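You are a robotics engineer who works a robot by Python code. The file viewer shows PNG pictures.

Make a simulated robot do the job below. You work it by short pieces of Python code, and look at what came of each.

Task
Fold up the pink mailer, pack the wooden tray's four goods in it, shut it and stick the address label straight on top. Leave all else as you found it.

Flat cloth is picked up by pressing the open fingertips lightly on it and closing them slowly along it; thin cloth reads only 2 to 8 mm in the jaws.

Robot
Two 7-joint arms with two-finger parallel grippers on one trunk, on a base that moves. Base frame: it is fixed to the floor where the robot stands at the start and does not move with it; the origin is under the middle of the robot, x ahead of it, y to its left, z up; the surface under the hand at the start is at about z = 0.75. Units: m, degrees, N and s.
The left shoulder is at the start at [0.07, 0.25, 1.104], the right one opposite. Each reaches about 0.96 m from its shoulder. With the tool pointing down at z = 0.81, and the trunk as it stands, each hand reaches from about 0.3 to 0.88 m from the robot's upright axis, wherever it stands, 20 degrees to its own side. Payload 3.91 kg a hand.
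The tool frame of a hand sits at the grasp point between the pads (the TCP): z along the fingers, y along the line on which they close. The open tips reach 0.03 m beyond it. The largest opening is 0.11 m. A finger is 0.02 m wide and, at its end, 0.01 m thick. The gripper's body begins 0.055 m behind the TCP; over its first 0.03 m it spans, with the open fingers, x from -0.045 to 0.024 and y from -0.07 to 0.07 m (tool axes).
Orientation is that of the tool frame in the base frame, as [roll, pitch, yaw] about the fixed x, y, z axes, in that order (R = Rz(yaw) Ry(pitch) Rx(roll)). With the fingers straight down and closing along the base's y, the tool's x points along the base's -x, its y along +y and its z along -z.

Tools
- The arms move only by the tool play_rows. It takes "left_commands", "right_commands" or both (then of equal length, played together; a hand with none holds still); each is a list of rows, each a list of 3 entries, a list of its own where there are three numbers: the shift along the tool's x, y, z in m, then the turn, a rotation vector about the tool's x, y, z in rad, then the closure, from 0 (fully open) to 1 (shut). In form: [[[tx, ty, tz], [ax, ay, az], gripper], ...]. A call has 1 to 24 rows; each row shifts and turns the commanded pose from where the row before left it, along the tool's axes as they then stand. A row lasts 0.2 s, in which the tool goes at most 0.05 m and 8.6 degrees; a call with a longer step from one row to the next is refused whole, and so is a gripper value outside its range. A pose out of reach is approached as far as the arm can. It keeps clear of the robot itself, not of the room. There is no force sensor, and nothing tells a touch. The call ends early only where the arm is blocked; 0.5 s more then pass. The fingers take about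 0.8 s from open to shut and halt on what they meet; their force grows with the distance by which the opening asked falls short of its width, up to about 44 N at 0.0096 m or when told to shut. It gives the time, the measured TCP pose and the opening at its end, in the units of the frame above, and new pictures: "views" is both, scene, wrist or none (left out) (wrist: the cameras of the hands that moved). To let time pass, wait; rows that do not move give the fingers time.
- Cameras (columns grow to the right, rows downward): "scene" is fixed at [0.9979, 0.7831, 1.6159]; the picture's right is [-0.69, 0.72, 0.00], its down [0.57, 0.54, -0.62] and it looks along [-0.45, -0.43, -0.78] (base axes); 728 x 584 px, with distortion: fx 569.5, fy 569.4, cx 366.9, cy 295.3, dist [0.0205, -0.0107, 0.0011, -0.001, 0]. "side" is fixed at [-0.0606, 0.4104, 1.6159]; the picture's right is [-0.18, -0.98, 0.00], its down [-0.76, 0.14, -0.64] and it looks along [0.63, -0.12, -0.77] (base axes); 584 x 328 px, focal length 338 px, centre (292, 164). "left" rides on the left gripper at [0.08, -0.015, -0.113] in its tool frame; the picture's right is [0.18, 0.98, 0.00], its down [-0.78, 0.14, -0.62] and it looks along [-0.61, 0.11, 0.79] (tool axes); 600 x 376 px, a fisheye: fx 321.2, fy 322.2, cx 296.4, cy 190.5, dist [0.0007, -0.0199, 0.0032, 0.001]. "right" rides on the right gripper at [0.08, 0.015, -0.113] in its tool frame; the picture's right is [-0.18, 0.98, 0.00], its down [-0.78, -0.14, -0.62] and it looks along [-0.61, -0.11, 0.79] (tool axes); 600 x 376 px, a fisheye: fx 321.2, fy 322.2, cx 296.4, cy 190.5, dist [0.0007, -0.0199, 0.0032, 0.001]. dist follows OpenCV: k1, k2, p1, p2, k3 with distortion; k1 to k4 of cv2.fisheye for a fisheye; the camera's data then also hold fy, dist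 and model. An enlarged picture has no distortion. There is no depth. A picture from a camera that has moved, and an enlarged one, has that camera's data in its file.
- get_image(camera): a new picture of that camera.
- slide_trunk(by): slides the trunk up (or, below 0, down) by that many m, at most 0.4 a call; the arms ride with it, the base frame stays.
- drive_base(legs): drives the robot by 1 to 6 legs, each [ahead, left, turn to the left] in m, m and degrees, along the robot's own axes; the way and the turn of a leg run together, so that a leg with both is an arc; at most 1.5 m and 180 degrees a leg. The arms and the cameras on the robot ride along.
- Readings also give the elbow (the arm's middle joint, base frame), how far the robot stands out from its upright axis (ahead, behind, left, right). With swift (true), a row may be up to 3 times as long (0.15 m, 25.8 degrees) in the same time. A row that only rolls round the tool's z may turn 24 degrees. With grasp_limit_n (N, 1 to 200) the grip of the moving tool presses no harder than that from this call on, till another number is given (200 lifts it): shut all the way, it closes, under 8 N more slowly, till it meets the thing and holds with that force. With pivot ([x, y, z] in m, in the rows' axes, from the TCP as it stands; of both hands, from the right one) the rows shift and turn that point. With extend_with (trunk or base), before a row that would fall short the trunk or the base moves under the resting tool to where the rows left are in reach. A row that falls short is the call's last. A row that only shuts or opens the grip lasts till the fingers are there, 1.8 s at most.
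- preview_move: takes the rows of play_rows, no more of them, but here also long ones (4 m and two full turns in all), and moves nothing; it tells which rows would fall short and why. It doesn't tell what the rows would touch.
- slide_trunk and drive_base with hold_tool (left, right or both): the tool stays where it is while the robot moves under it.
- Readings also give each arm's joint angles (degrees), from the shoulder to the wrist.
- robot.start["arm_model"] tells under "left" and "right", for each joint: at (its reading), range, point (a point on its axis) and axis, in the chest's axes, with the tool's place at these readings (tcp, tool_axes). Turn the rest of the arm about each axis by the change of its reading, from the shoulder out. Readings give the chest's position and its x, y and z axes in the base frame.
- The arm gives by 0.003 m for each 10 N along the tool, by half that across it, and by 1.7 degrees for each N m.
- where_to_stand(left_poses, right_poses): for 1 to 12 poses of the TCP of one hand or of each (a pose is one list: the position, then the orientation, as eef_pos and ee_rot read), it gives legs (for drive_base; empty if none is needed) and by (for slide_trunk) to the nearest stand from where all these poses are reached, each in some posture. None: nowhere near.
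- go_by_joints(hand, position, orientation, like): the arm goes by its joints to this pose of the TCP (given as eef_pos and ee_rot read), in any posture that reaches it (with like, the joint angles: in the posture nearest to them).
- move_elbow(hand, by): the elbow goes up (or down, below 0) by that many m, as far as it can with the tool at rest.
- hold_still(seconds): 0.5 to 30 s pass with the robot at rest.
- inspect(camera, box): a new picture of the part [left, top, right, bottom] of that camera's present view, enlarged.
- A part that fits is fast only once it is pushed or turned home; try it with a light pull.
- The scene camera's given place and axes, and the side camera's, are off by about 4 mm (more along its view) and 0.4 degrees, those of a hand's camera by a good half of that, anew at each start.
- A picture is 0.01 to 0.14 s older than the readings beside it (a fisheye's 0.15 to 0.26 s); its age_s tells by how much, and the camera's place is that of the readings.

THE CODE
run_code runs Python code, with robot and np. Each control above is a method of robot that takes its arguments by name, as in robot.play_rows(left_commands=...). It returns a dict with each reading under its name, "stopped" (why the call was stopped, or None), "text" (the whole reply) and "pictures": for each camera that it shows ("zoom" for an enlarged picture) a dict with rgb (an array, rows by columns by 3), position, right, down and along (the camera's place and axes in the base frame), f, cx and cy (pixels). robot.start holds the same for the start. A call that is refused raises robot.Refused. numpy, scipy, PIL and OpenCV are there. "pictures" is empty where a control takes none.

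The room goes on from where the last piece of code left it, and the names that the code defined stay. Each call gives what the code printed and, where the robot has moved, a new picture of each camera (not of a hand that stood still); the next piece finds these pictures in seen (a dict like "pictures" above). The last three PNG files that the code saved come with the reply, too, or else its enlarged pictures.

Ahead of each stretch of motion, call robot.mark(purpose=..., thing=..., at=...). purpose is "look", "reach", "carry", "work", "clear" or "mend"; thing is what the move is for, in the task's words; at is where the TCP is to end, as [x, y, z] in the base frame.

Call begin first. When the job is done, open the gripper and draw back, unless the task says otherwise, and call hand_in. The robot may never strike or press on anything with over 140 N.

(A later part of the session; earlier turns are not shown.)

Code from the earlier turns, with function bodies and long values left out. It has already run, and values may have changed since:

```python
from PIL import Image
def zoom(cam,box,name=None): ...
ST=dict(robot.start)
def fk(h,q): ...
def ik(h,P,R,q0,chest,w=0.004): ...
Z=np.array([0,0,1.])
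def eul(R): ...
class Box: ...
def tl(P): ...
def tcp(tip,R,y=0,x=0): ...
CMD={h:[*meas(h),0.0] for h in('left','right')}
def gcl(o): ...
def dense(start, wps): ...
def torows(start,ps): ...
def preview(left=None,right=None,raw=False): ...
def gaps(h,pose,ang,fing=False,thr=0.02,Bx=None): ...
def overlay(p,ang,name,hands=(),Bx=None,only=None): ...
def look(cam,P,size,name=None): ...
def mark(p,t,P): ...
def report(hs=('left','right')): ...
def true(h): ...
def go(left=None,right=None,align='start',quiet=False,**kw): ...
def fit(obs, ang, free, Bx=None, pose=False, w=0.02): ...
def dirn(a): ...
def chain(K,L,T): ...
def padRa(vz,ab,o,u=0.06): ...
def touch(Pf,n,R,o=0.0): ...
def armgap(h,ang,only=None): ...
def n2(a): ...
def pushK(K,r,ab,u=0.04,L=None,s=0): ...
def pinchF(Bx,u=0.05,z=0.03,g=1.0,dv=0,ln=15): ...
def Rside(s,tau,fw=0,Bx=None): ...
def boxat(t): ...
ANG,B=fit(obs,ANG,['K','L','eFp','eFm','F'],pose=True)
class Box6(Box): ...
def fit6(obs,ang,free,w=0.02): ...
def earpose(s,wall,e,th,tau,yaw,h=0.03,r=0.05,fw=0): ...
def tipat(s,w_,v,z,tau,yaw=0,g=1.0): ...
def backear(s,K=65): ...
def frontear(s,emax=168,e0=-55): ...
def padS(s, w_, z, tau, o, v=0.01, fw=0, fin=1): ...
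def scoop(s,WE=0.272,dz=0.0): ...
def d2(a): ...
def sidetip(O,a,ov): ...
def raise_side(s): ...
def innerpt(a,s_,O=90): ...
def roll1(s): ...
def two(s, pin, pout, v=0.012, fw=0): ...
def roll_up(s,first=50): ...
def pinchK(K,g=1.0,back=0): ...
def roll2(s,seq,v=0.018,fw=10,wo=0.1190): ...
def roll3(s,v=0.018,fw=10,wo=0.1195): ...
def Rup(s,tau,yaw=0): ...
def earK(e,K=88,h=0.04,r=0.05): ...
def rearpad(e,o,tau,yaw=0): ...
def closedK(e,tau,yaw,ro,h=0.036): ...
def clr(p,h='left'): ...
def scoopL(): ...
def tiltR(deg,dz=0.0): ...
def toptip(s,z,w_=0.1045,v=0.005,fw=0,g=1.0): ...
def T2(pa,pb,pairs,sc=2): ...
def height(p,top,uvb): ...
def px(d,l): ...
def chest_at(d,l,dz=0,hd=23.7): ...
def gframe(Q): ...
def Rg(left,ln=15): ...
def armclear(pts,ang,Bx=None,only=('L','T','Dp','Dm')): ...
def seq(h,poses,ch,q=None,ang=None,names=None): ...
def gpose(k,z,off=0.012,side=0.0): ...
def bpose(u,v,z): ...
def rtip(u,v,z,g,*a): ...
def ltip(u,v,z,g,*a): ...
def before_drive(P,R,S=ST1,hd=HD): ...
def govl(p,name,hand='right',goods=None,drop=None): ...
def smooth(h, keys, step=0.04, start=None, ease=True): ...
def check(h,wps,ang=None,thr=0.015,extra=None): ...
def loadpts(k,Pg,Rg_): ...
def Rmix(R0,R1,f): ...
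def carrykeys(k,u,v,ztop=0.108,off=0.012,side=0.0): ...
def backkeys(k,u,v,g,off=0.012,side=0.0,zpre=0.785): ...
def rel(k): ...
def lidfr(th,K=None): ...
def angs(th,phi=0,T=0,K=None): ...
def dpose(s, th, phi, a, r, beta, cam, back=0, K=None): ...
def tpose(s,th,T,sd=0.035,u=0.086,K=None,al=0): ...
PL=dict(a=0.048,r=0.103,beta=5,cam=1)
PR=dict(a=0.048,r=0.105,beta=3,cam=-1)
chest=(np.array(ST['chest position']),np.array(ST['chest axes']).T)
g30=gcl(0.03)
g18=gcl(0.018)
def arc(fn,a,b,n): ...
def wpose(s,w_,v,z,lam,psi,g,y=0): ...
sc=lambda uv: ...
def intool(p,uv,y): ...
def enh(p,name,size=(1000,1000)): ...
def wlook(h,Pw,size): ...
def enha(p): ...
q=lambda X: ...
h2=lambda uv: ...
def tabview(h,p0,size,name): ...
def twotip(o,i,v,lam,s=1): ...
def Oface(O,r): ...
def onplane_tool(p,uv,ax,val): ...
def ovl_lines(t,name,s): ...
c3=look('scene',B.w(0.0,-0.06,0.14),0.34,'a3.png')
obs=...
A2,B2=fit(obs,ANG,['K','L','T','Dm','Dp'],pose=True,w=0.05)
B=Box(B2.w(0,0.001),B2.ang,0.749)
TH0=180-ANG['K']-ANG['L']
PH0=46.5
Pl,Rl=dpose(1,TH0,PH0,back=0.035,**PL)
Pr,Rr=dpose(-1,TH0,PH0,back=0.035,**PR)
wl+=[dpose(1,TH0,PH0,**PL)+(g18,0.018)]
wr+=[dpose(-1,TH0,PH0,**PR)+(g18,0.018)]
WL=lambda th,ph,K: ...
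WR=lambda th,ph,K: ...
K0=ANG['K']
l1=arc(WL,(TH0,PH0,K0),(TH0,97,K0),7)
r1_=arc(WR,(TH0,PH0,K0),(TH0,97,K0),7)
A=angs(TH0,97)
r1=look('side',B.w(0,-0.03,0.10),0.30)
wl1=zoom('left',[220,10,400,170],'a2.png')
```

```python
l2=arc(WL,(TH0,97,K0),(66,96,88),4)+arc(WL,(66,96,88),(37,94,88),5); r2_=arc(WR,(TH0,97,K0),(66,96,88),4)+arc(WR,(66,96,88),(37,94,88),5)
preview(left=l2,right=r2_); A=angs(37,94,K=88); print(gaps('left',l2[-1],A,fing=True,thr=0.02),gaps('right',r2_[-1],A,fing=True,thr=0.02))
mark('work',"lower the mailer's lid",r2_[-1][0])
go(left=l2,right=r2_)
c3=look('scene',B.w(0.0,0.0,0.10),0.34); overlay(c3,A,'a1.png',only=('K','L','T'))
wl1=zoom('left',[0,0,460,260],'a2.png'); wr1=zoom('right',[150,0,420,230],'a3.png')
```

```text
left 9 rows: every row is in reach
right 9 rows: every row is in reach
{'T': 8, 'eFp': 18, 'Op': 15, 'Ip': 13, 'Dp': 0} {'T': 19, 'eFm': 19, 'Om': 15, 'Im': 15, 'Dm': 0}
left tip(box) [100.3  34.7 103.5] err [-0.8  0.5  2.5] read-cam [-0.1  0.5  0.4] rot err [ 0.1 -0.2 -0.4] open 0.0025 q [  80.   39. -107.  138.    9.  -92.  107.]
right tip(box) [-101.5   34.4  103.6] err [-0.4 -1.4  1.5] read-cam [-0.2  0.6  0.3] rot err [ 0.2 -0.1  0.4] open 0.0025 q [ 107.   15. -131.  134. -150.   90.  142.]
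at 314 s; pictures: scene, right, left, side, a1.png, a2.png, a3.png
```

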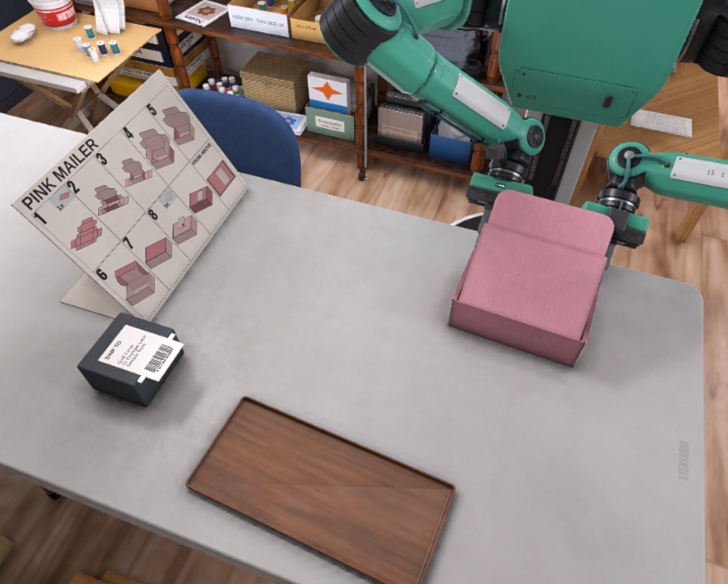

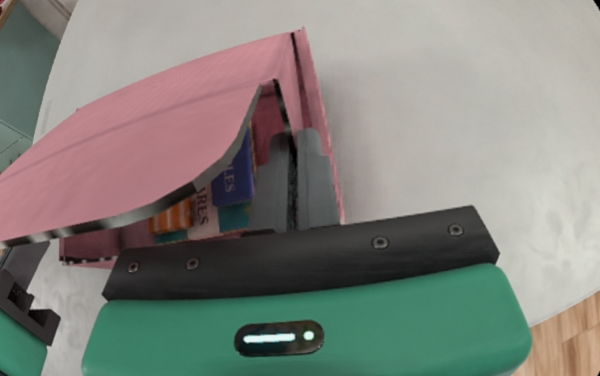

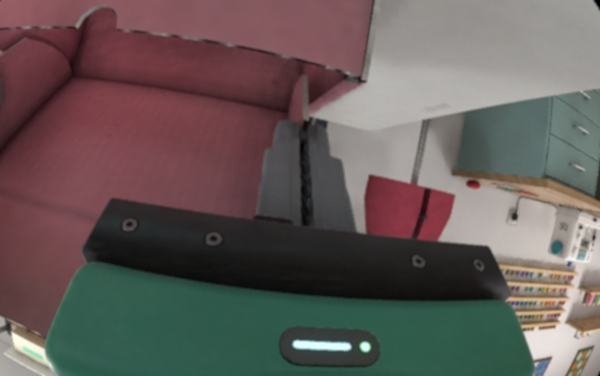

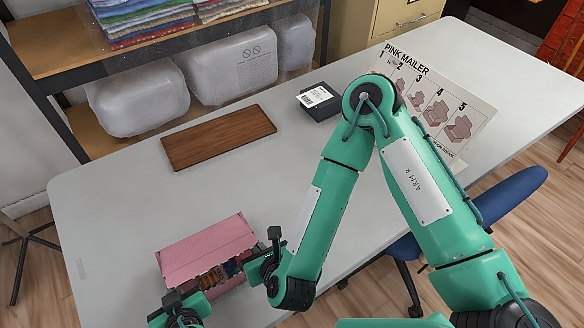

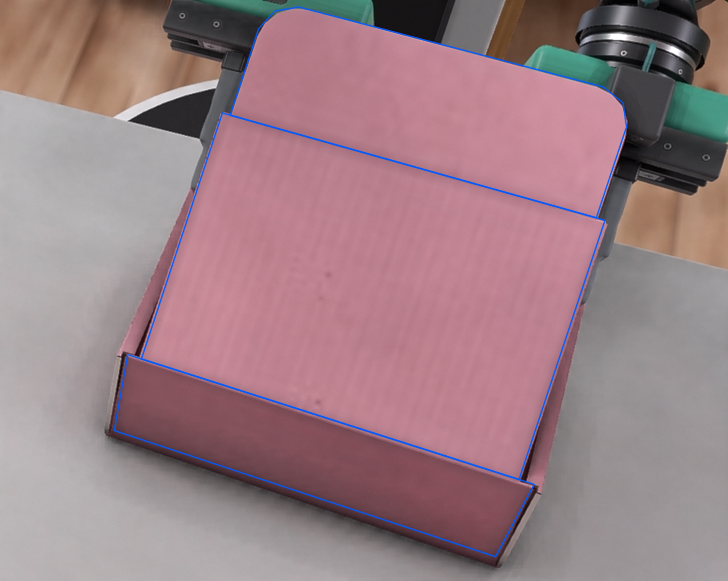

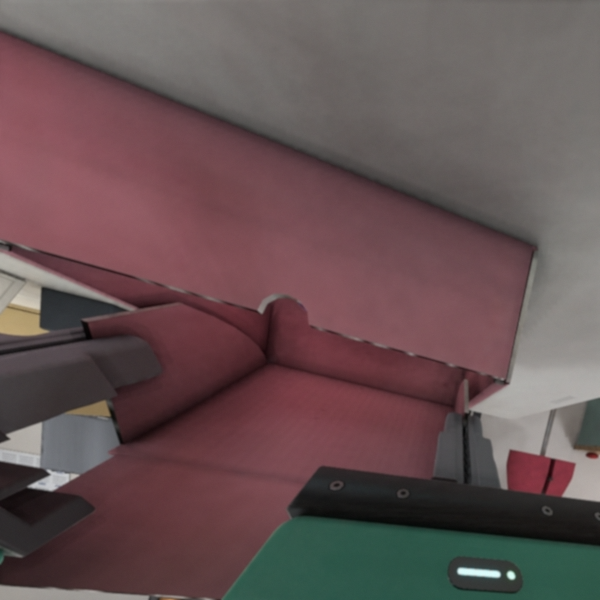

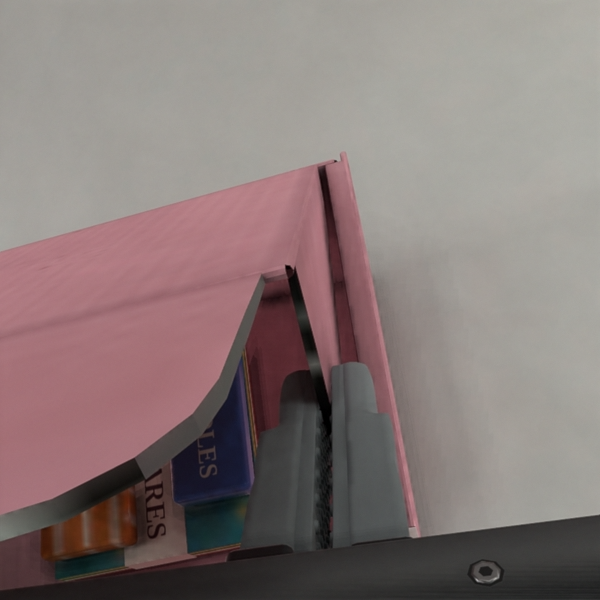

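```python
A=angs(37,94,K=89)
obs=[(c3,'K',0,(113,433)),(c3,'K',1,(497,564)),(c3,'K',3,(124,355)),(c3,'K',2,(533,487)),(c3,'L',3,(222,114)),(c3,'L',2,(606,222)),(c3,'T',(4,5),(430,39)),
     (wl1,'F',1,(533,250)),(wl1,'F',2,(508,381)),(wl1,'F',(2,3),(100,268)),(wl1,'F',(0,1),(100,77))]
A2,B2=fit(obs,A,['K','L','T','F'],pose=True,w=0.05)
overlay(wl1,A2,'a1.png',Bx=B2,only=('F','K','L','T','Dm'))
r1=look('side',B.w(0,0.0,0.10),0.30); overlay(r1,A2,'a2.png',Bx=B2,only=('F','K','L','T')); Image.open('a2.png').resize((1168,656),Image.BICUBIC).save('a2.png')
```

```text
{'K': np.float64(87.7), 'L': np.float64(54.3), 'T': np.float64(-6.4), 'F': np.float64(80.4)} pose [ 0.5578 -1.345  -0.4375] rms px 1.5
at 314 s; pictures: a1.png, a2.png
```

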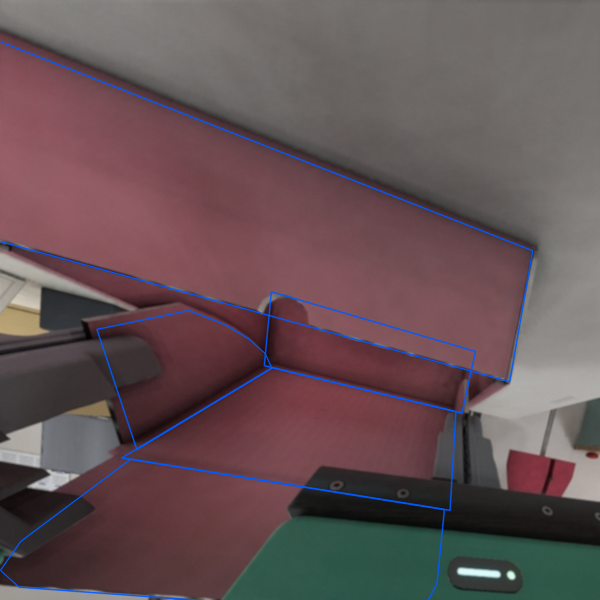

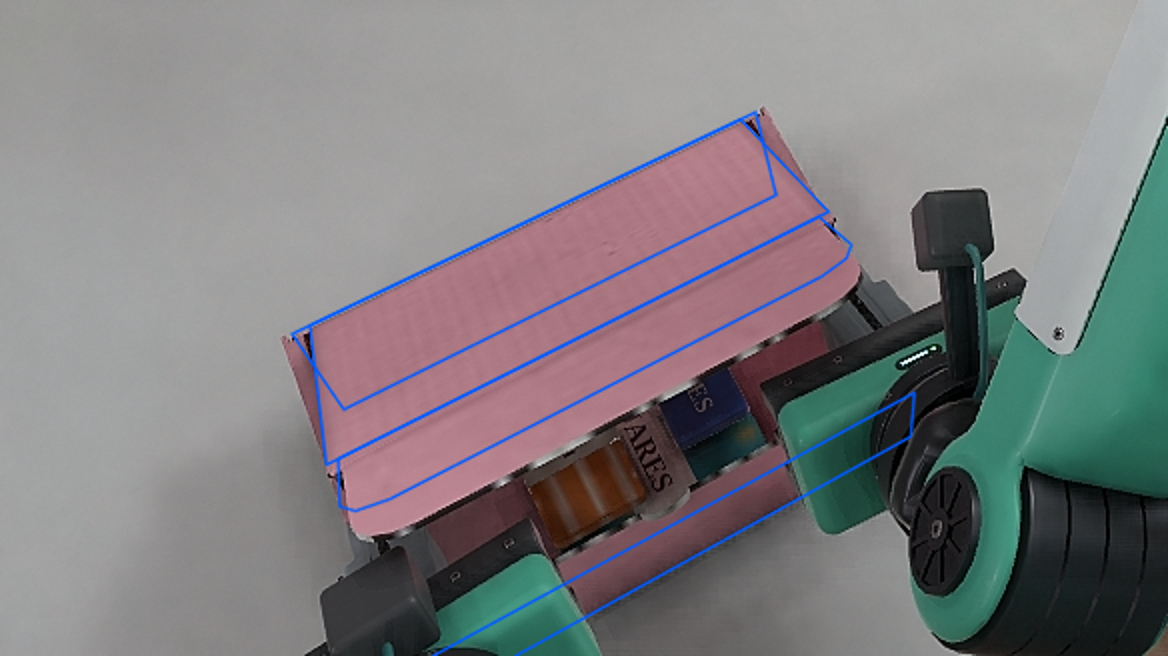

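```python
obs2=obs[:7]+[(r1,'L',2,h2((330,475))),(r1,'L',3,h2((832,220))),(r1,'T',(4,5),h2((560,452))),(r1,'F',(2,3),h2((735,467))),(r1,'F',(2,3),h2((590,541))),(r1,'K',2,h2((296,338))),(r1,'K',3,h2((757,115))),(wl1,'F',1,(533,250))]
A2,B2=fit(obs2,A,['K','L','T','F'],pose=True,w=0.05)
overlay(r1,A2,'a2.png',Bx=B2,only=('F','K','L','T')); Image.open('a2.png').resize((1168,656),Image.BICUBIC).save('a2.png')
Bold=B; B=Box(B2.w(0,0.0005),B2.ang,0.749); ANG.update({k:float(v) for k,v in A2.items()}); TH1=180-ANG['K']-ANG['L']; print(TH1)
KK=ANG['K']; SD=0.044; UT=0.087
def tp(th,T,u=UT,g=1.0,K=None,sd=SD): return tpose(1,th,T,sd=sd,u=u,K=K or KK)+(g,)
Pl,Rl,_=CMD['left']; T1=ANG['T']
k1=(Pl+0.004*B.U-0.032*Rl[:,2],Rl,gcl(0.02))
pre=tp(TH1,T1,u=0.135,g=gcl(0.03)); H,rh,nh=lidfr(TH1,KK)
Rm=Rmix(Rl,pre[1],0.3); k2=(tcp(H+0.15*rh+0.042*nh+0.135*B.U,Rm),Rm,gcl(0.03))
Rm=Rmix(Rl,pre[1],0.7); k3=(tcp(H+0.178*rh+0.018*nh+0.148*B.U,Rm),Rm,gcl(0.03))
wl=[(Pl+0.003*B.U,Rl,gcl(0.018),0.045,8,2),k1+(0.016,)]; wl+=smooth('left',[k2,k3,pre],start=k1,step=0.035)
A=dict(ANG,Dp=87,Dm=94)
for w in dense(CMD['left'],wl): print(gaps('left',w,A,fing=True,thr=0.012),end=' ')
print(); preview(left=wl+[tp(TH1,T1)]); 
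seq('left',[w for w in wl[1::2]]+[tp(TH1,T1),tp(37,50),tp(35,103),tp(23,102)],chest)
```

```text
{'K': np.float64(89.5), 'L': np.float64(53.7), 'T': np.float64(-0.3), 'F': np.float64(86.8)} pose [ 0.5874 -2.6015 -0.2917] rms px 1.3
36.7398001593563
{'T': 8, 'Dp': 0} {'T': 7, 'Dp': 4} {'T': 8, 'Dp': 5} {'T': 11, 'Dp': 8} {} {} {} {} {} {} {} {} {} {} {} {} {} {} {} {} {} {} 
left 24 rows: left hand would fall short: row 7, 8, 9, 10 (row 7: joint 4 at its end (1 is at the shoulder); short by 0.005 m and 3.0 degrees; another posture of the arm reaches the last pose; with extend_with the robot looks for a place from which the rows are in reach)
  0 left [  78.   41. -105.  142.   10.  -96.  105.] err 0.000 0.0 elbow [0.03 0.84 1.03] clear 103
  1 left [  73.   49. -104.  144.   -3.  -85.   96.] err 0.002 0.1 elbow [-0.02  0.89  1.02] clear 120
  2 left [  67.   61. -103.  144.  -18.  -65.   89.] err 0.002 0.2 elbow [-0.09  0.93  1.01] clear 146
  3 left [ 62.  69. -99. 141. -32. -45.  88.] err 0.000 0.0 elbow [-0.14  0.96  1.02] clear 168
  4 left [ 57.  75. -93. 137. -54. -27. 100.] err 0.000 0.0 elbow [-0.18  0.98  1.03] clear 187
  5 left [  64.   77.  -98.  131. -101.  -20.  140.] err 0.000 0.0 elbow [-0.18  0.98  1.05] clear 201
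  6 left [  90.   75. -123.  125. -131.  -30.  165.] err 0.000 0.0 elbow [-0.16  0.98  1.09] clear 208
  7 left [ 104.   68. -137.  119. -143.  -42.  171.] err 0.000 0.0 elbow [-0.12  0.96  1.13] clear 207
  8 left [ 110.   60. -143.  112. -150.  -53.  171.] err 0.000 0.0 elbow [-0.08  0.94  1.16] clear 201
  9 left [ 108.   53. -141.  113. -145.  -51.  166.] err 0.000 0.0 elbow [-0.04  0.91  1.16] clear 152
  10 left [  97.   56. -132.  111. -153.  -48.  118.] err 0.000 0.0 elbow [-0.05  0.92  1.12] clear 152
  11 left [  91.   53. -129.  104. -153.  -51.   62.] err 0.000 0.0 elbow [-0.03  0.9   1.09] clear 150
  12 left [  88.   51. -130.  103. -152.  -52.   47.] err 0.000 0.0 elbow [-0.02  0.9   1.08] clear 152
at 314 s; pictures: scene, side, a2.png
```

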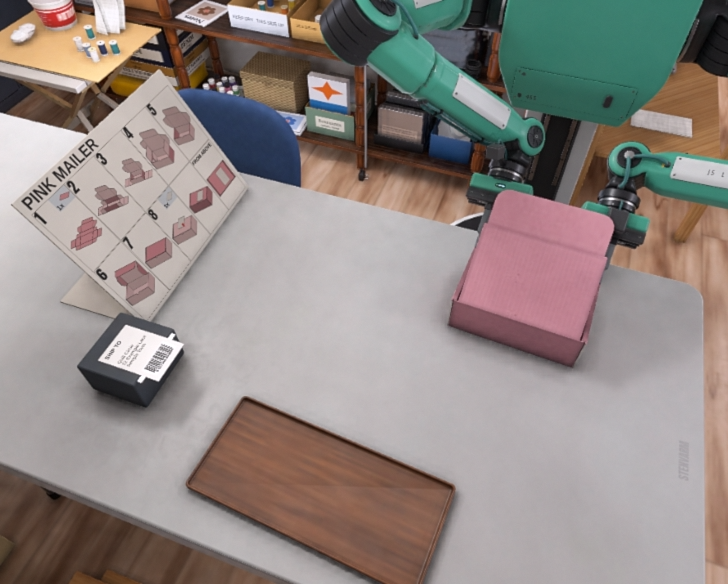

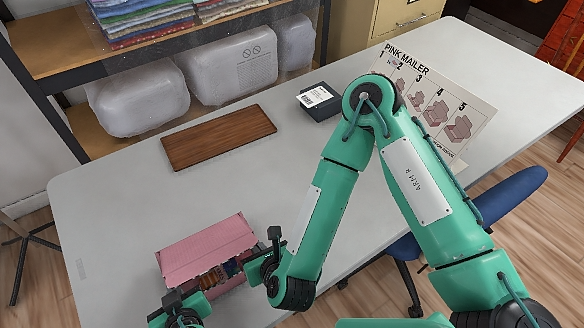

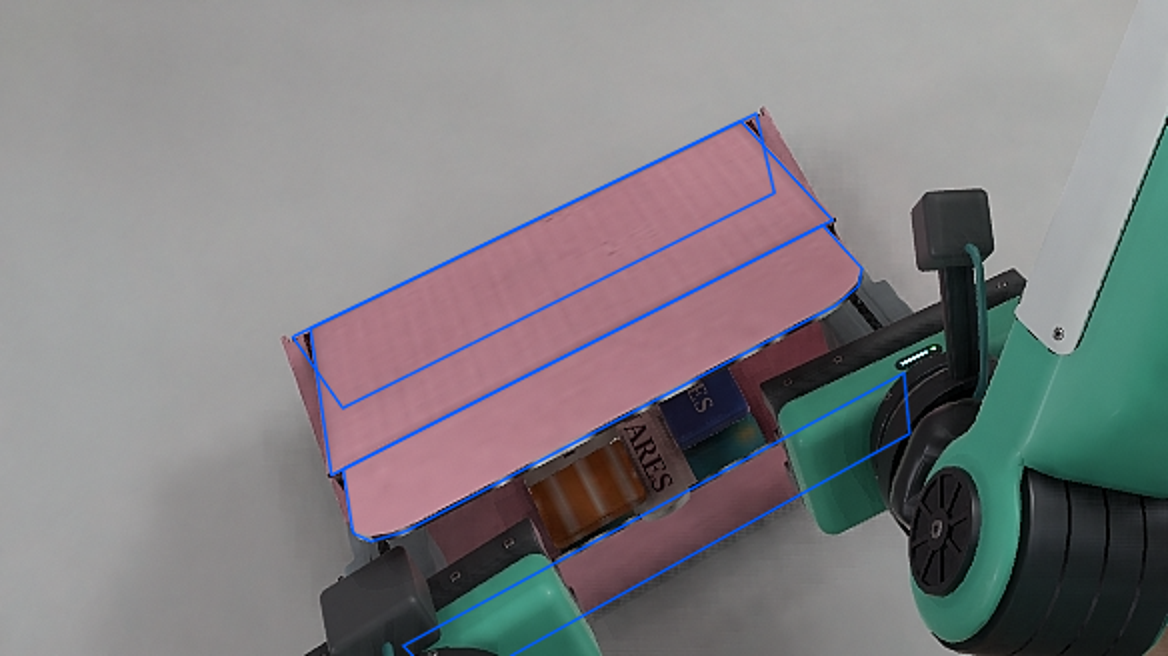

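```python
chest=(np.array(ST['chest position']),np.array(ST['chest axes']).T)
def fkw(h,q):
    p,r,pts,_=fk(h,np.array(q,float)); return chest[0]+chest[1]@p, chest[1]@r
q0_=np.array(ST['left_joint angles'])
kB=(Pl+0.06*B.U-0.018*Rl[:,2]+0.006*nh,Rl,gcl(0.03))
qA=ik('left',k1[0],k1[1],q0_,chest)[0]; qB=ik('left',kB[0],kB[1],qA,chest)[0]
pre=tp(TH1,T1,u=0.14,g=gcl(0.03))
qE=ik('left',pre[0],pre[1],np.array([72,62,-88,108,-2,45,20.]),chest)[0]; print(qA.round(),qB.round(),qE.round())
def jpath(qB,qE,bul,n):
    out=[]
    for t in np.linspace(0,1,n+1)[1:]:
        q=qB+(qE-qB)*t+np.array(bul)*4*t*(1-t); out.append((q,)+fkw('left',q))
    return out
for bul in([0]*7,[0,8,0,0,0,0,0],[0,14,0,0,0,0,0]):
    print(bul)
    for q,P,R in jpath(qB,qE,bul,8): print('  ',q.round(),(B.l(P+0.03*R[:,2])*1000).round(),gaps('left',(P,R,gcl(0.03)),A,fing=True,thr=0.02))
```

```text
[  77.   41. -105.  142.    9.  -96.  105.] [  73.   53. -102.  142.    5.  -85.   99.] [ 67.  68. -88. 110.  -2.  52.  17.]
[0, 0, 0, 0, 0, 0, 0]
   [  72.   55. -100.  138.    4.  -68.   89.] [130.  31. 103.] {'Op': 16, 'Ip': 16, 'Dp': 1}
   [ 71.  57. -99. 134.   3. -51.  79.] [105.  14. 106.] {'L': 20, 'T': 11, 'Op': 20, 'Dp': 2}
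   [ 71.  59. -97. 130.   2. -34.  69.] [ 87.   5. 116.] {'L': 1, 'T': 7, 'Dp': 0}
   [ 70.  61. -95. 126.   1. -17.  58.] [ 78.   4. 129.] {'L': 1, 'T': 13, 'Dp': 1}
   [ 69.  63. -93. 122.   0.   0.  48.] [ 78.  12. 144.] {'L': 5, 'T': 8, 'Dp': 2}
   [ 69.  65. -92. 118.  -0.  18.  38.] [ 88.  27. 160.] {'L': 4, 'T': 4, 'Dp': 3}
   [ 68.  67. -90. 114.  -1.  35.  28.] [109.  49. 176.] {'L': 14, 'T': 9, 'Dp': 18}
   [ 67.  68. -88. 110.  -2.  52.  17.] [140.  77. 191.] {}
[0, 8, 0, 0, 0, 0, 0]
   [  72.   59. -100.  138.    4.  -68.   89.] [162.  28. 101.] {}
   [ 71.  63. -99. 134.   3. -51.  79.] [161.   8. 103.] {}
   [ 71.  67. -97. 130.   2. -34.  69.] [159.  -4. 111.] {}
   [ 70.  69. -95. 126.   1. -17.  58.] [154.  -6. 124.] {}
   [ 69.  70. -93. 122.   0.   0.  48.] [148.   2. 139.] {}
   [ 69.  71. -92. 118.  -0.  18.  38.] [142.  19. 156.] {}
   [ 68.  70. -90. 114.  -1.  35.  28.] [138.  45. 174.] {}
   [ 67.  68. -88. 110.  -2.  52.  17.] [140.  77. 191.] {}
[0, 14, 0, 0, 0, 0, 0]
   [  72.   61. -100.  138.    4.  -68.   89.] [186.  27. 100.] {}
   [ 71.  68. -99. 134.   3. -51.  79.] [204.   7. 102.] {}
   [ 71.  72. -97. 130.   2. -34.  69.] [213.  -5. 110.] {}
   [ 70.  75. -95. 126.   1. -17.  58.] [212.  -7. 122.] {}
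   [ 69.  76. -93. 122.   0.   0.  48.] [201.  -0. 137.] {}
   [ 69.  75. -92. 118.  -0.  18.  38.] [182.  17. 154.] {}
   [ 68.  73. -90. 114.  -1.  35.  28.] [161.  43. 172.] {}
   [ 67.  68. -88. 110.  -2.  52.  17.] [140.  77. 191.] {}
at 314 s; pictures: none, as the robot has not moved
```

```python
path=jpath(qB,qE,[0,10,0,0,0,0,0],17)
wl=[(Pl+0.003*B.U,Rl,gcl(0.018),0.045,8,2),k1+(0.016,),(Pl+0.03*B.U-0.031*Rl[:,2]+0.003*nh,Rl,gcl(0.025),0.03),kB+(0.04,)]+[(P,R,gcl(0.03),0.045,8.55) for q,P,R in path[:-1]]+[pre+(0.045,8.55)]
D=dense(CMD['left'],wl); print(len(D),[gaps('left',w,A,fing=True,thr=0.012) for w in D[:8]])
print(robot.preview_move(left_commands=torows(CMD['left'],D[-24:] if len(D)>24 else D))['text'][:500])
```

```text
28 [{'T': 8, 'Dp': 0}, {'T': 7, 'Dp': 4}, {'T': 8, 'Dp': 5}, {'T': 11, 'Dp': 8}, {}, {'Dp': 11}, {}, {}]
every row is in reach
at 314 s; pictures: scene, side
```

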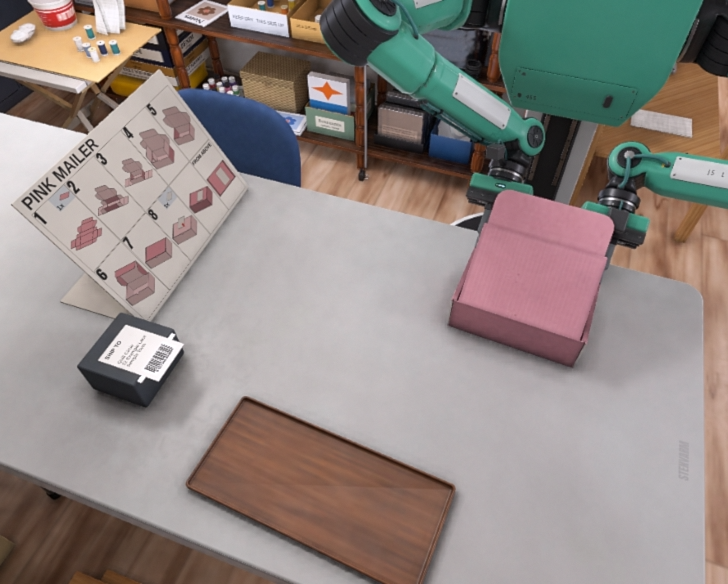

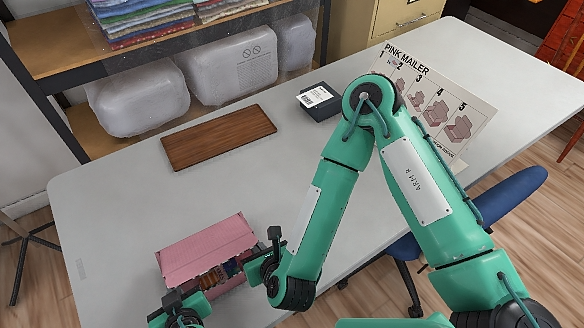

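```python
mark('reach',"lid's front tuck flap",tp(TH1,T1)[0])
go(left=wl,grasp_limit_n=30); report(['right']); print(tl(np.array(ST['left_elbow'])))
wl1=zoom('left',[120,0,480,240]); overlay(wl1,A,'a1.png',only=('L','T','Dp','F'),hands=('left',))
r1=look('side',B.w(0.03,0.02,0.12),0.30); overlay(r1,A,'a2.png',only=('F','L','T'),hands=('left',)); Image.open('a2.png').resize((1168,656),Image.BICUBIC).save('a2.png')
```

```text
left tip(box) [138.   79.  192.1] err [-2.   2.   1.2] read-cam [-0.1  0.6  0.6] rot err [ 0.  -0.2 -0.1] open 0.0303 q [ 40.  65. -54. 111. -19.  53.  33.]
right tip(box) [-101.9   35.9  103.3] err [-0.  -1.5  1.1] read-cam [-0.4  0.5 -0.2] rot err [ 0.1 -0.1 -0.1] open 0.0022 q [ 107.   14. -131.  134. -149.   90.  141.]
[-0.1507  0.9524  0.971 ]
at 321 s; pictures: scene, left, side, a1.png, a2.png
```

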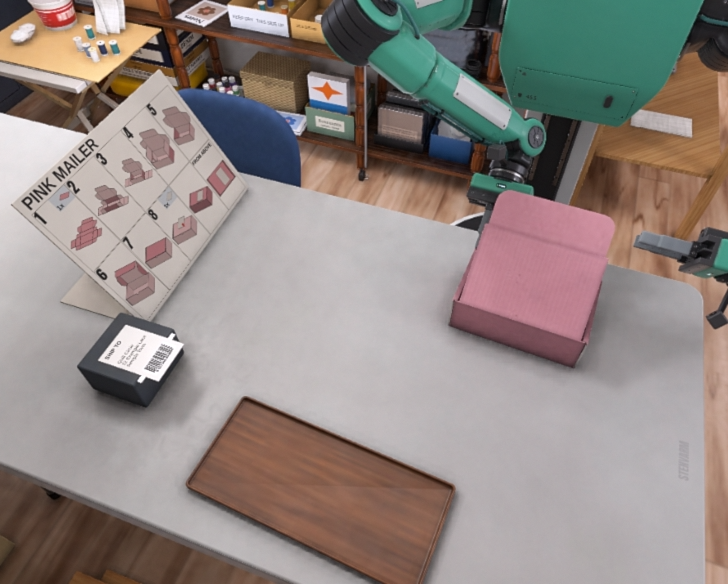

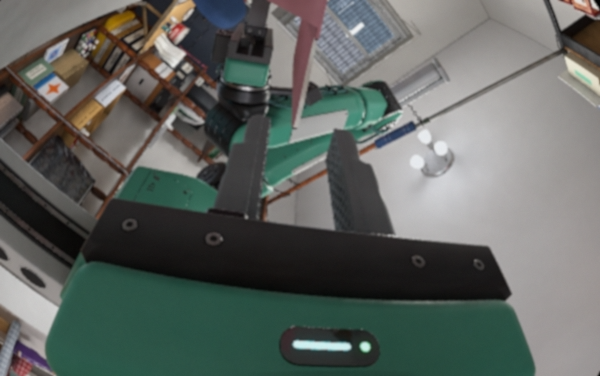

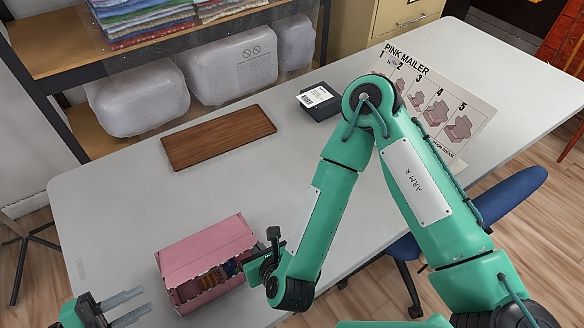

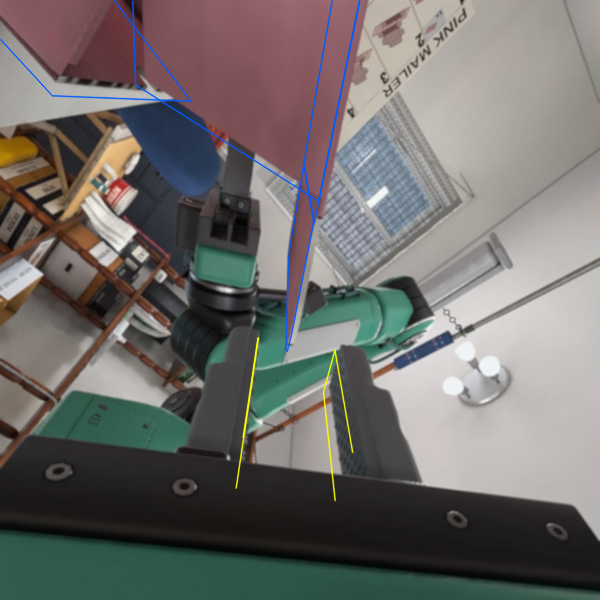

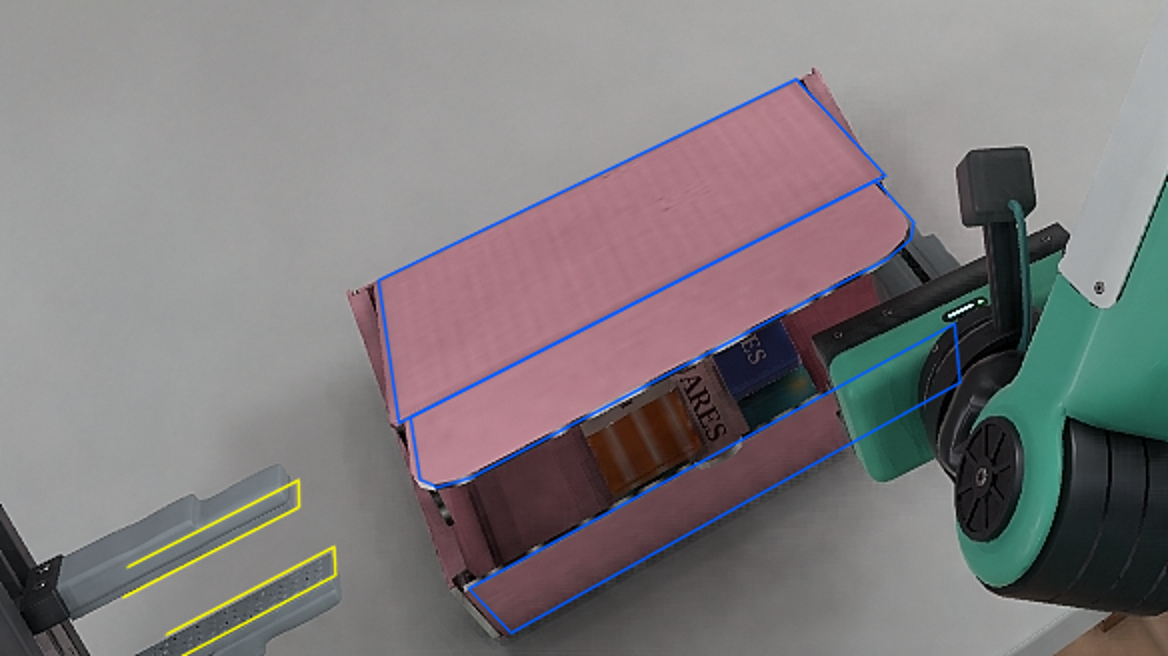

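```python
UT=0.091
go(left=[tp(TH1,T1,u=UT,g=gcl(0.018))+(0.02,)],quiet=True)
go(left=[(None,None,1.0)],grasp_limit_n=15); report(['right'])
r1=look('side',B.w(0.07,0.05,0.15),0.18); Image.fromarray(r1['rgb']).resize((1168,656),Image.BICUBIC).save('a1.png')
# right hand's way out, and its pressing pose
Pr,Rr,_=CMD['right']
Rp=Rg(B.U,10)
wr=[(Pr-0.003*B.U,Rr,gcl(0.018),0.045,8,2),(Pr-0.004*B.U-0.032*Rr[:,2],Rr,gcl(0.02),0.016)]
Rm=Rmix(Rr,Rp,0.35)
hv=(tcp(B.w(-0.15,0.03,0.21),Rp),Rp,1.0)
wr+=smooth('right',[(tcp(H+0.145*rh+0.036*nh-0.16*B.U,Rm),Rm,gcl(0.015)),hv],start=wr[-1][:3],step=0.03)
print([gaps('right',w,A,fing=True,thr=0.015) for w in dense(CMD['right'],wr)]); preview(right=wr)
```

```text
left tip(box) [ 90.2  75.6 191.6] err [-0.8 -1.3  0.8] read-cam [-0.3  0.5 -0.1] rot err [ 0.  -0.1 -0.1] open 0.0021 q [ 43.  60. -57. 113. -24.  47.  37.]
right tip(box) [-101.8   35.9  103.2] err [ 0.1 -1.6  1.1] read-cam [-0.4  0.5 -0.2] rot err [ 0.1 -0.1 -0.1] open 0.0022 q [ 107.   14. -131.  134. -149.   90.  141.]
[{'Om': 15, 'Dm': 2}, {'Om': 15, 'Dm': 5}, {'Dm': 5}, {'Dm': 6}, {'Dm': 13}, {'Dm': 13}, {'T': 12}, {'T': 13}, {}, {}, {}, {}, {}]
right 13 rows: every row is in reach
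at 324 s; pictures: scene, left, side, a1.png
```

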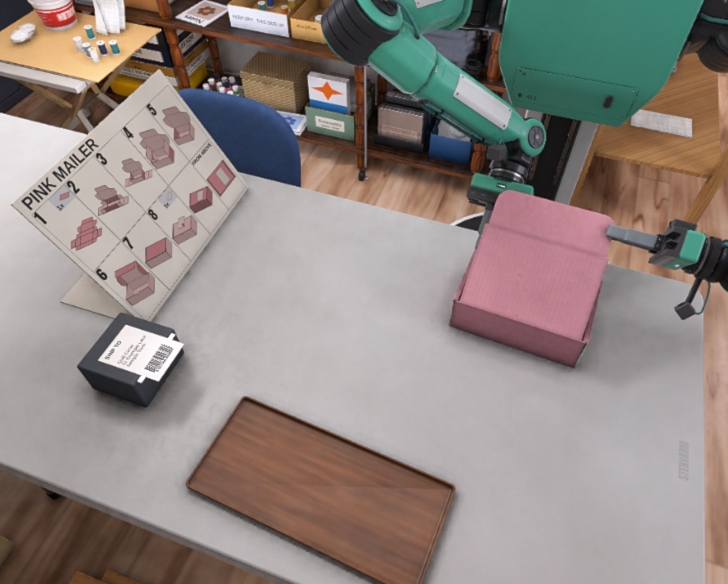

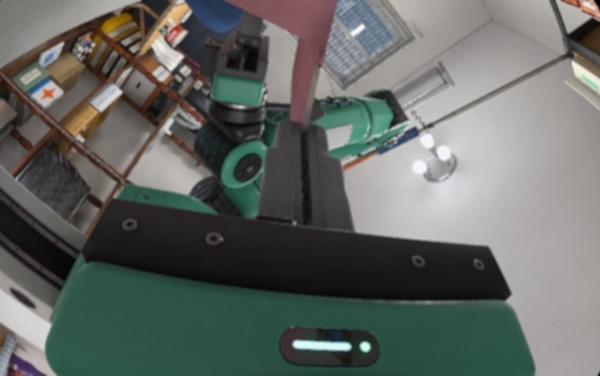

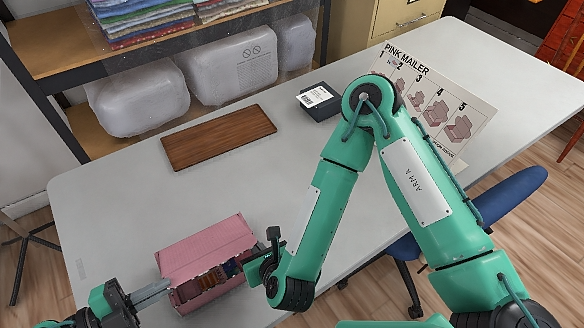

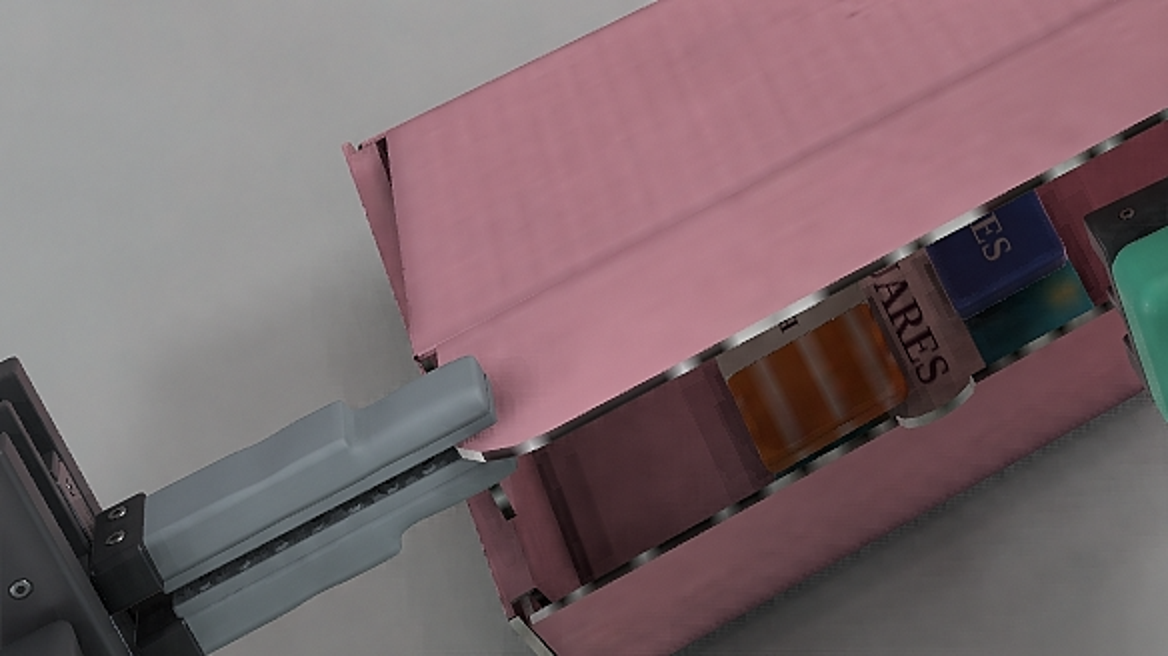

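```python
import inspect as _i
print(CMD if 'CMD' in globals() else None)
for w in wr: print(np.round(w[0],3), np.round(eul(w[1]),1), w[2:])
```

```text
{'left': [array([0.2166, 0.6318, 0.9398]), array([[ 0.7496,  0.566 ,  0.3431],
       [ 0.2738,  0.2068, -0.9393],
       [-0.6026,  0.798 , -0.    ]]), 1.0], 'right': [array([0.3069, 0.4274, 0.868 ]), array([[ 0.5471,  0.3077,  0.7785],
       [ 0.1287, -0.9499,  0.285 ],
       [ 0.8271, -0.0557, -0.5593]]), 1.0]}
[0.308 0.425 0.868] [-174.3  -55.8   13.2] (0.8363636363636364, 0.045, 8, 2)
[0.283 0.415 0.886] [-174.3  -55.8   13.2] (0.8181818181818181, 0.016)
[0.289 0.4   0.889] [-175.2  -52.6   14.2] (0.8274582560296846, 0.049, 8.55)
[0.299 0.376 0.897] [-176.6  -46.    15.7] (0.8460111317254174, 0.049, 8.55)
[0.309 0.366 0.908] [-177.6  -39.5   16.9] (0.8651348651348651, 0.049, 8.55)
[0.318 0.366 0.921] [-178.4  -33.    17.8] (0.8951048951048951, 0.049, 8.55)
[0.327 0.368 0.937] [-179.   -26.4   18.6] (0.9250749250749251, 0.049, 8.55)
[0.336 0.374 0.956] [-179.4  -19.8   19.2] (0.955044955044955, 0.049, 8.55)
[0.345 0.384 0.977] [-179.8  -13.3   19.8] (0.985014985014985, 0.049, 8.55)
[0.349 0.392 0.989] [180.  -10.   20.1] (1.0, 0.049, 8.55)
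at 324 s; pictures: none, as the robot has not moved
```

```python
mark('clear','dust flap of the mailer',wr[-1][0])
go(right=wr,grasp_limit_n=30)
look('scene',B.w(0,0.0,0.08),0.36,'a.png'); look('side',B.w(0,0.0,0.08),0.36,'b.png')
```

```text
right tip(box) [-151.7   29.9  209.8] err [-2.  -0.2 -0.2] read-cam [-0.1 -0.4  0.1] rot err [ 0.5 -0.1 -0.3] open 0.0003 q [ 124.   35. -118.  119.  -78.   69.   80.]
at 327 s; pictures: scene, right, side, a.png, b.png
```

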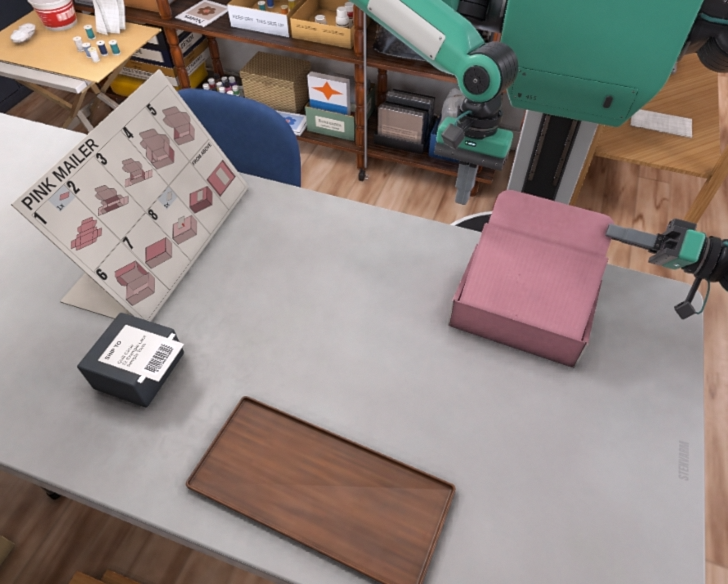

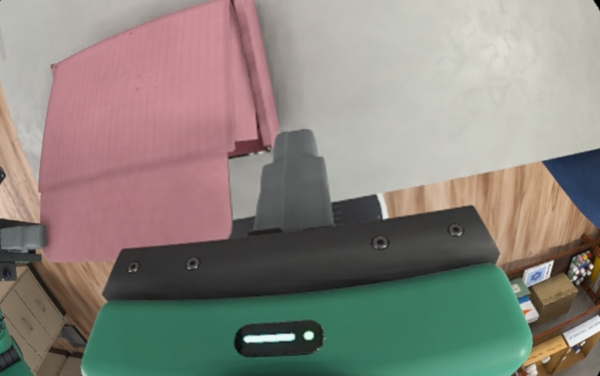

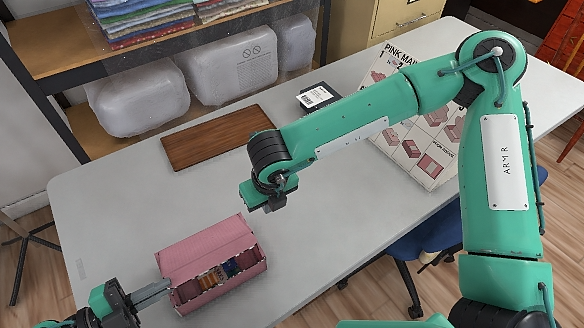

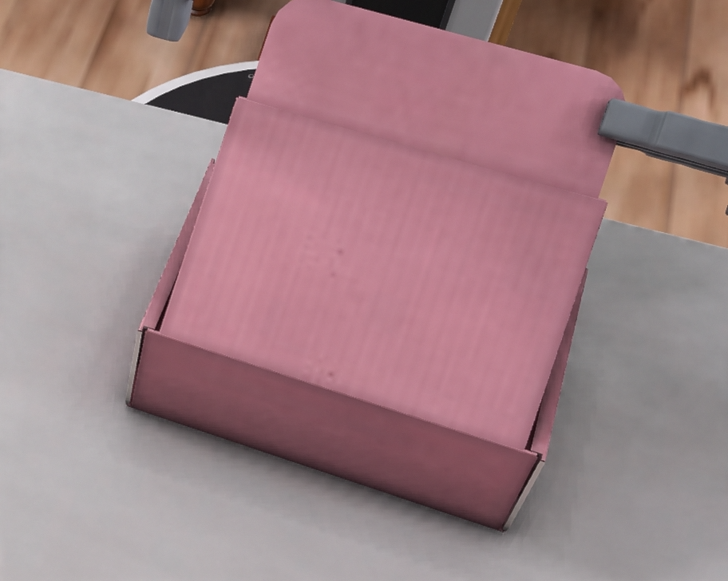

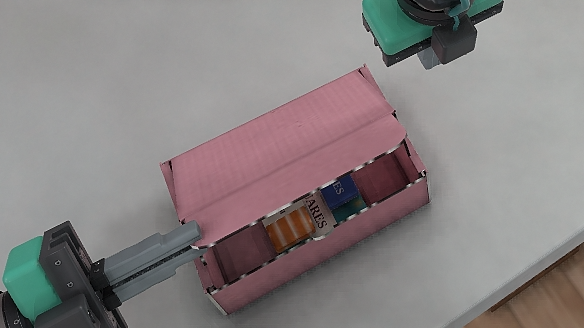

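```python
print(TH1,T1,UT,SD,KK)
def tipvz(th,T):
    H,rh,nh=lidfr(th,KK); t=np.radians(T); td=rh*np.cos(t)+nh*np.sin(t); P=H+0.1455*rh+0.0685*td
    return (B.l(P)*1000).round(1) if hasattr(B,'l') else P
print([m for m in dir(B) if not m.startswith('_')])
for th in (37,35,33,30,27,24,20):
    print(th,[tuple(tipvz(th,T)[1:]) for T in (80,90,95,100,103,106)])
```

```text
36.7398001593563 -0.3170254216865802 0.091 0.044 89.52101894777431
['U', 'V', 'ang', 'c', 'l', 'w']
37 [(np.float64(91.5), np.float64(118.1)), (np.float64(82.6), np.float64(110.2)), (np.float64(77.7), np.float64(106.8)), (np.float64(72.5), np.float64(103.8)), (np.float64(69.2), np.float64(102.3)), (np.float64(65.9), np.float64(100.9))]
35 [(np.float64(92.8), np.float64(112.3)), (np.float64(83.6), np.float64(104.6)), (np.float64(78.6), np.float64(101.4)), (np.float64(73.3), np.float64(98.7)), (np.float64(70.0), np.float64(97.2)), (np.float64(66.7), np.float64(96.0))]
33 [(np.float64(93.9), np.float64(106.4)), (np.float64(84.5), np.float64(99.1)), (np.float64(79.3), np.float64(96.1)), (np.float64(74.0), np.float64(93.5)), (np.float64(70.6), np.float64(92.2)), (np.float64(67.2), np.float64(91.0))]
30 [(np.float64(95.2), np.float64(97.6)), (np.float64(85.4), np.float64(90.7)), (np.float64(80.1), np.float64(88.0)), (np.float64(74.6), np.float64(85.7)), (np.float64(71.2), np.float64(84.5)), (np.float64(67.7), np.float64(83.6))]
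27 [(np.float64(96.0), np.float64(88.6)), (np.float64(85.9), np.float64(82.3)), (np.float64(80.5), np.float64(79.8)), (np.float64(74.8), np.float64(77.8)), (np.float64(71.4), np.float64(76.9)), (np.float64(67.9), np.float64(76.1))]
24 [(np.float64(96.4), np.float64(79.7)), (np.float64(85.9), np.float64(73.9)), (np.float64(80.4), np.float64(71.7)), (np.float64(74.7), np.float64(70.0)), (np.float64(71.2), np.float64(69.2)), (np.float64(67.6), np.float64(68.6))]
20 [(np.float64(96.1), np.float64(67.7)), (np.float64(85.3), np.float64(62.7)), (np.float64(79.6), np.float64(60.9)), (np.float64(73.8), np.float64(59.6)), (np.float64(70.2), np.float64(59.1)), (np.float64(66.7), np.float64(58.7))]
at 327 s; pictures: none, as the robot has not moved
```

```python
wl=arc(lambda th,T: tp(th,T,u=UT),(TH1,T1),(35.0,102.0),14)
preview(left=wl)
for k in (6,9,11,12,13):
    th=TH1+(35-TH1)*(k+1)/14; T=T1+(102-T1)*(k+1)/14
    a=dict(angs(th,0,T,KK),Dp=87,Dm=94,Op=90,Om=90,Sp=90,Sm=90,Ip=90,Im=90,eFp=90,eFm=90,eKp=90,eKm=90)
    print(k,round(th,1),round(T),gaps('left',wl[k],a,fing=True,thr=0.02))
print(ANG)
```

```text
left 14 rows: every row is in reach
6 35.9 51 {'T': 0}
9 35.5 73 {'T': 0, 'Dp': 19}
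11 35.2 87 {'T': 0, 'Dp': 11}
12 35.1 95 {'T': 0, 'Dp': 6}
13 35.0 102 {'T': 0, 'Dp': 3}
{'F': 86.79906146531233, 'eFp': 90.0, 'eFm': 90.0, 'K': 89.52101894777431, 'L': 53.73918089286939, 'T': -0.3170254216865802, 'eKm': 90.0, 'Om': 90.0, 'Sm': 90.0, 'Im': 90.0, 'eKp': 90.0, 'Op': 89.0, 'Sp': 88.0, 'Ip': 93.0, 'Dm': 94.0, 'Dp': 94.0}
at 327 s; pictures: scene, side
```

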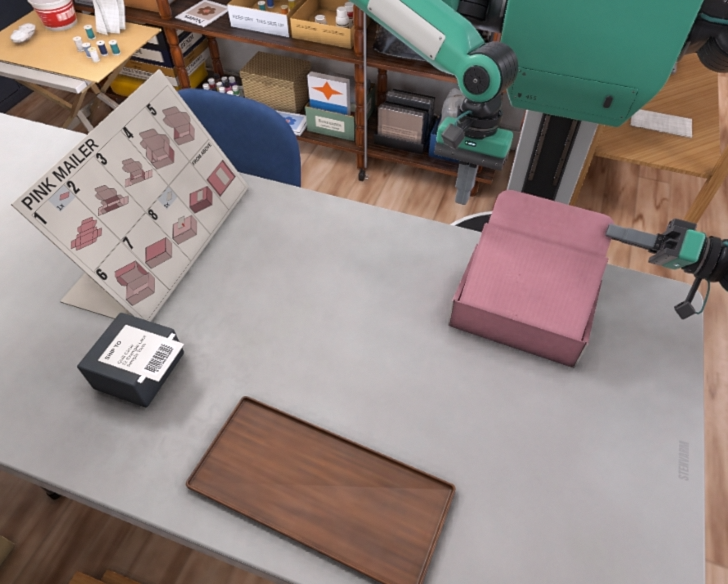

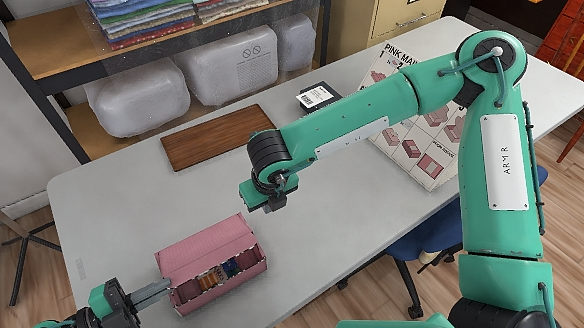

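```python
wl=arc(lambda th,T: tp(th,T,u=UT),(TH1,T1),(34.0,100.0),14)
mark('work','tuck flap of the mailer',wl[-1][0])
go(left=wl,grasp_limit_n=22)
look('scene',B.w(0,0.03,0.08),0.3,'a.png'); look('side',B.w(0,0.05,0.08),0.25,'b.png')
```

```text
left tip(box) [ 90.1  63.9 120. ] err [-0.9  0.2  1.7] read-cam [-1.1  0.6 -0.1] rot err [ 0.1 -0.2 -0.5] open 0.0022 q [ 22.  46. -34. 105. -44.  58. -58.]
at 330 s; pictures: scene, left, side, a.png, b.png
```

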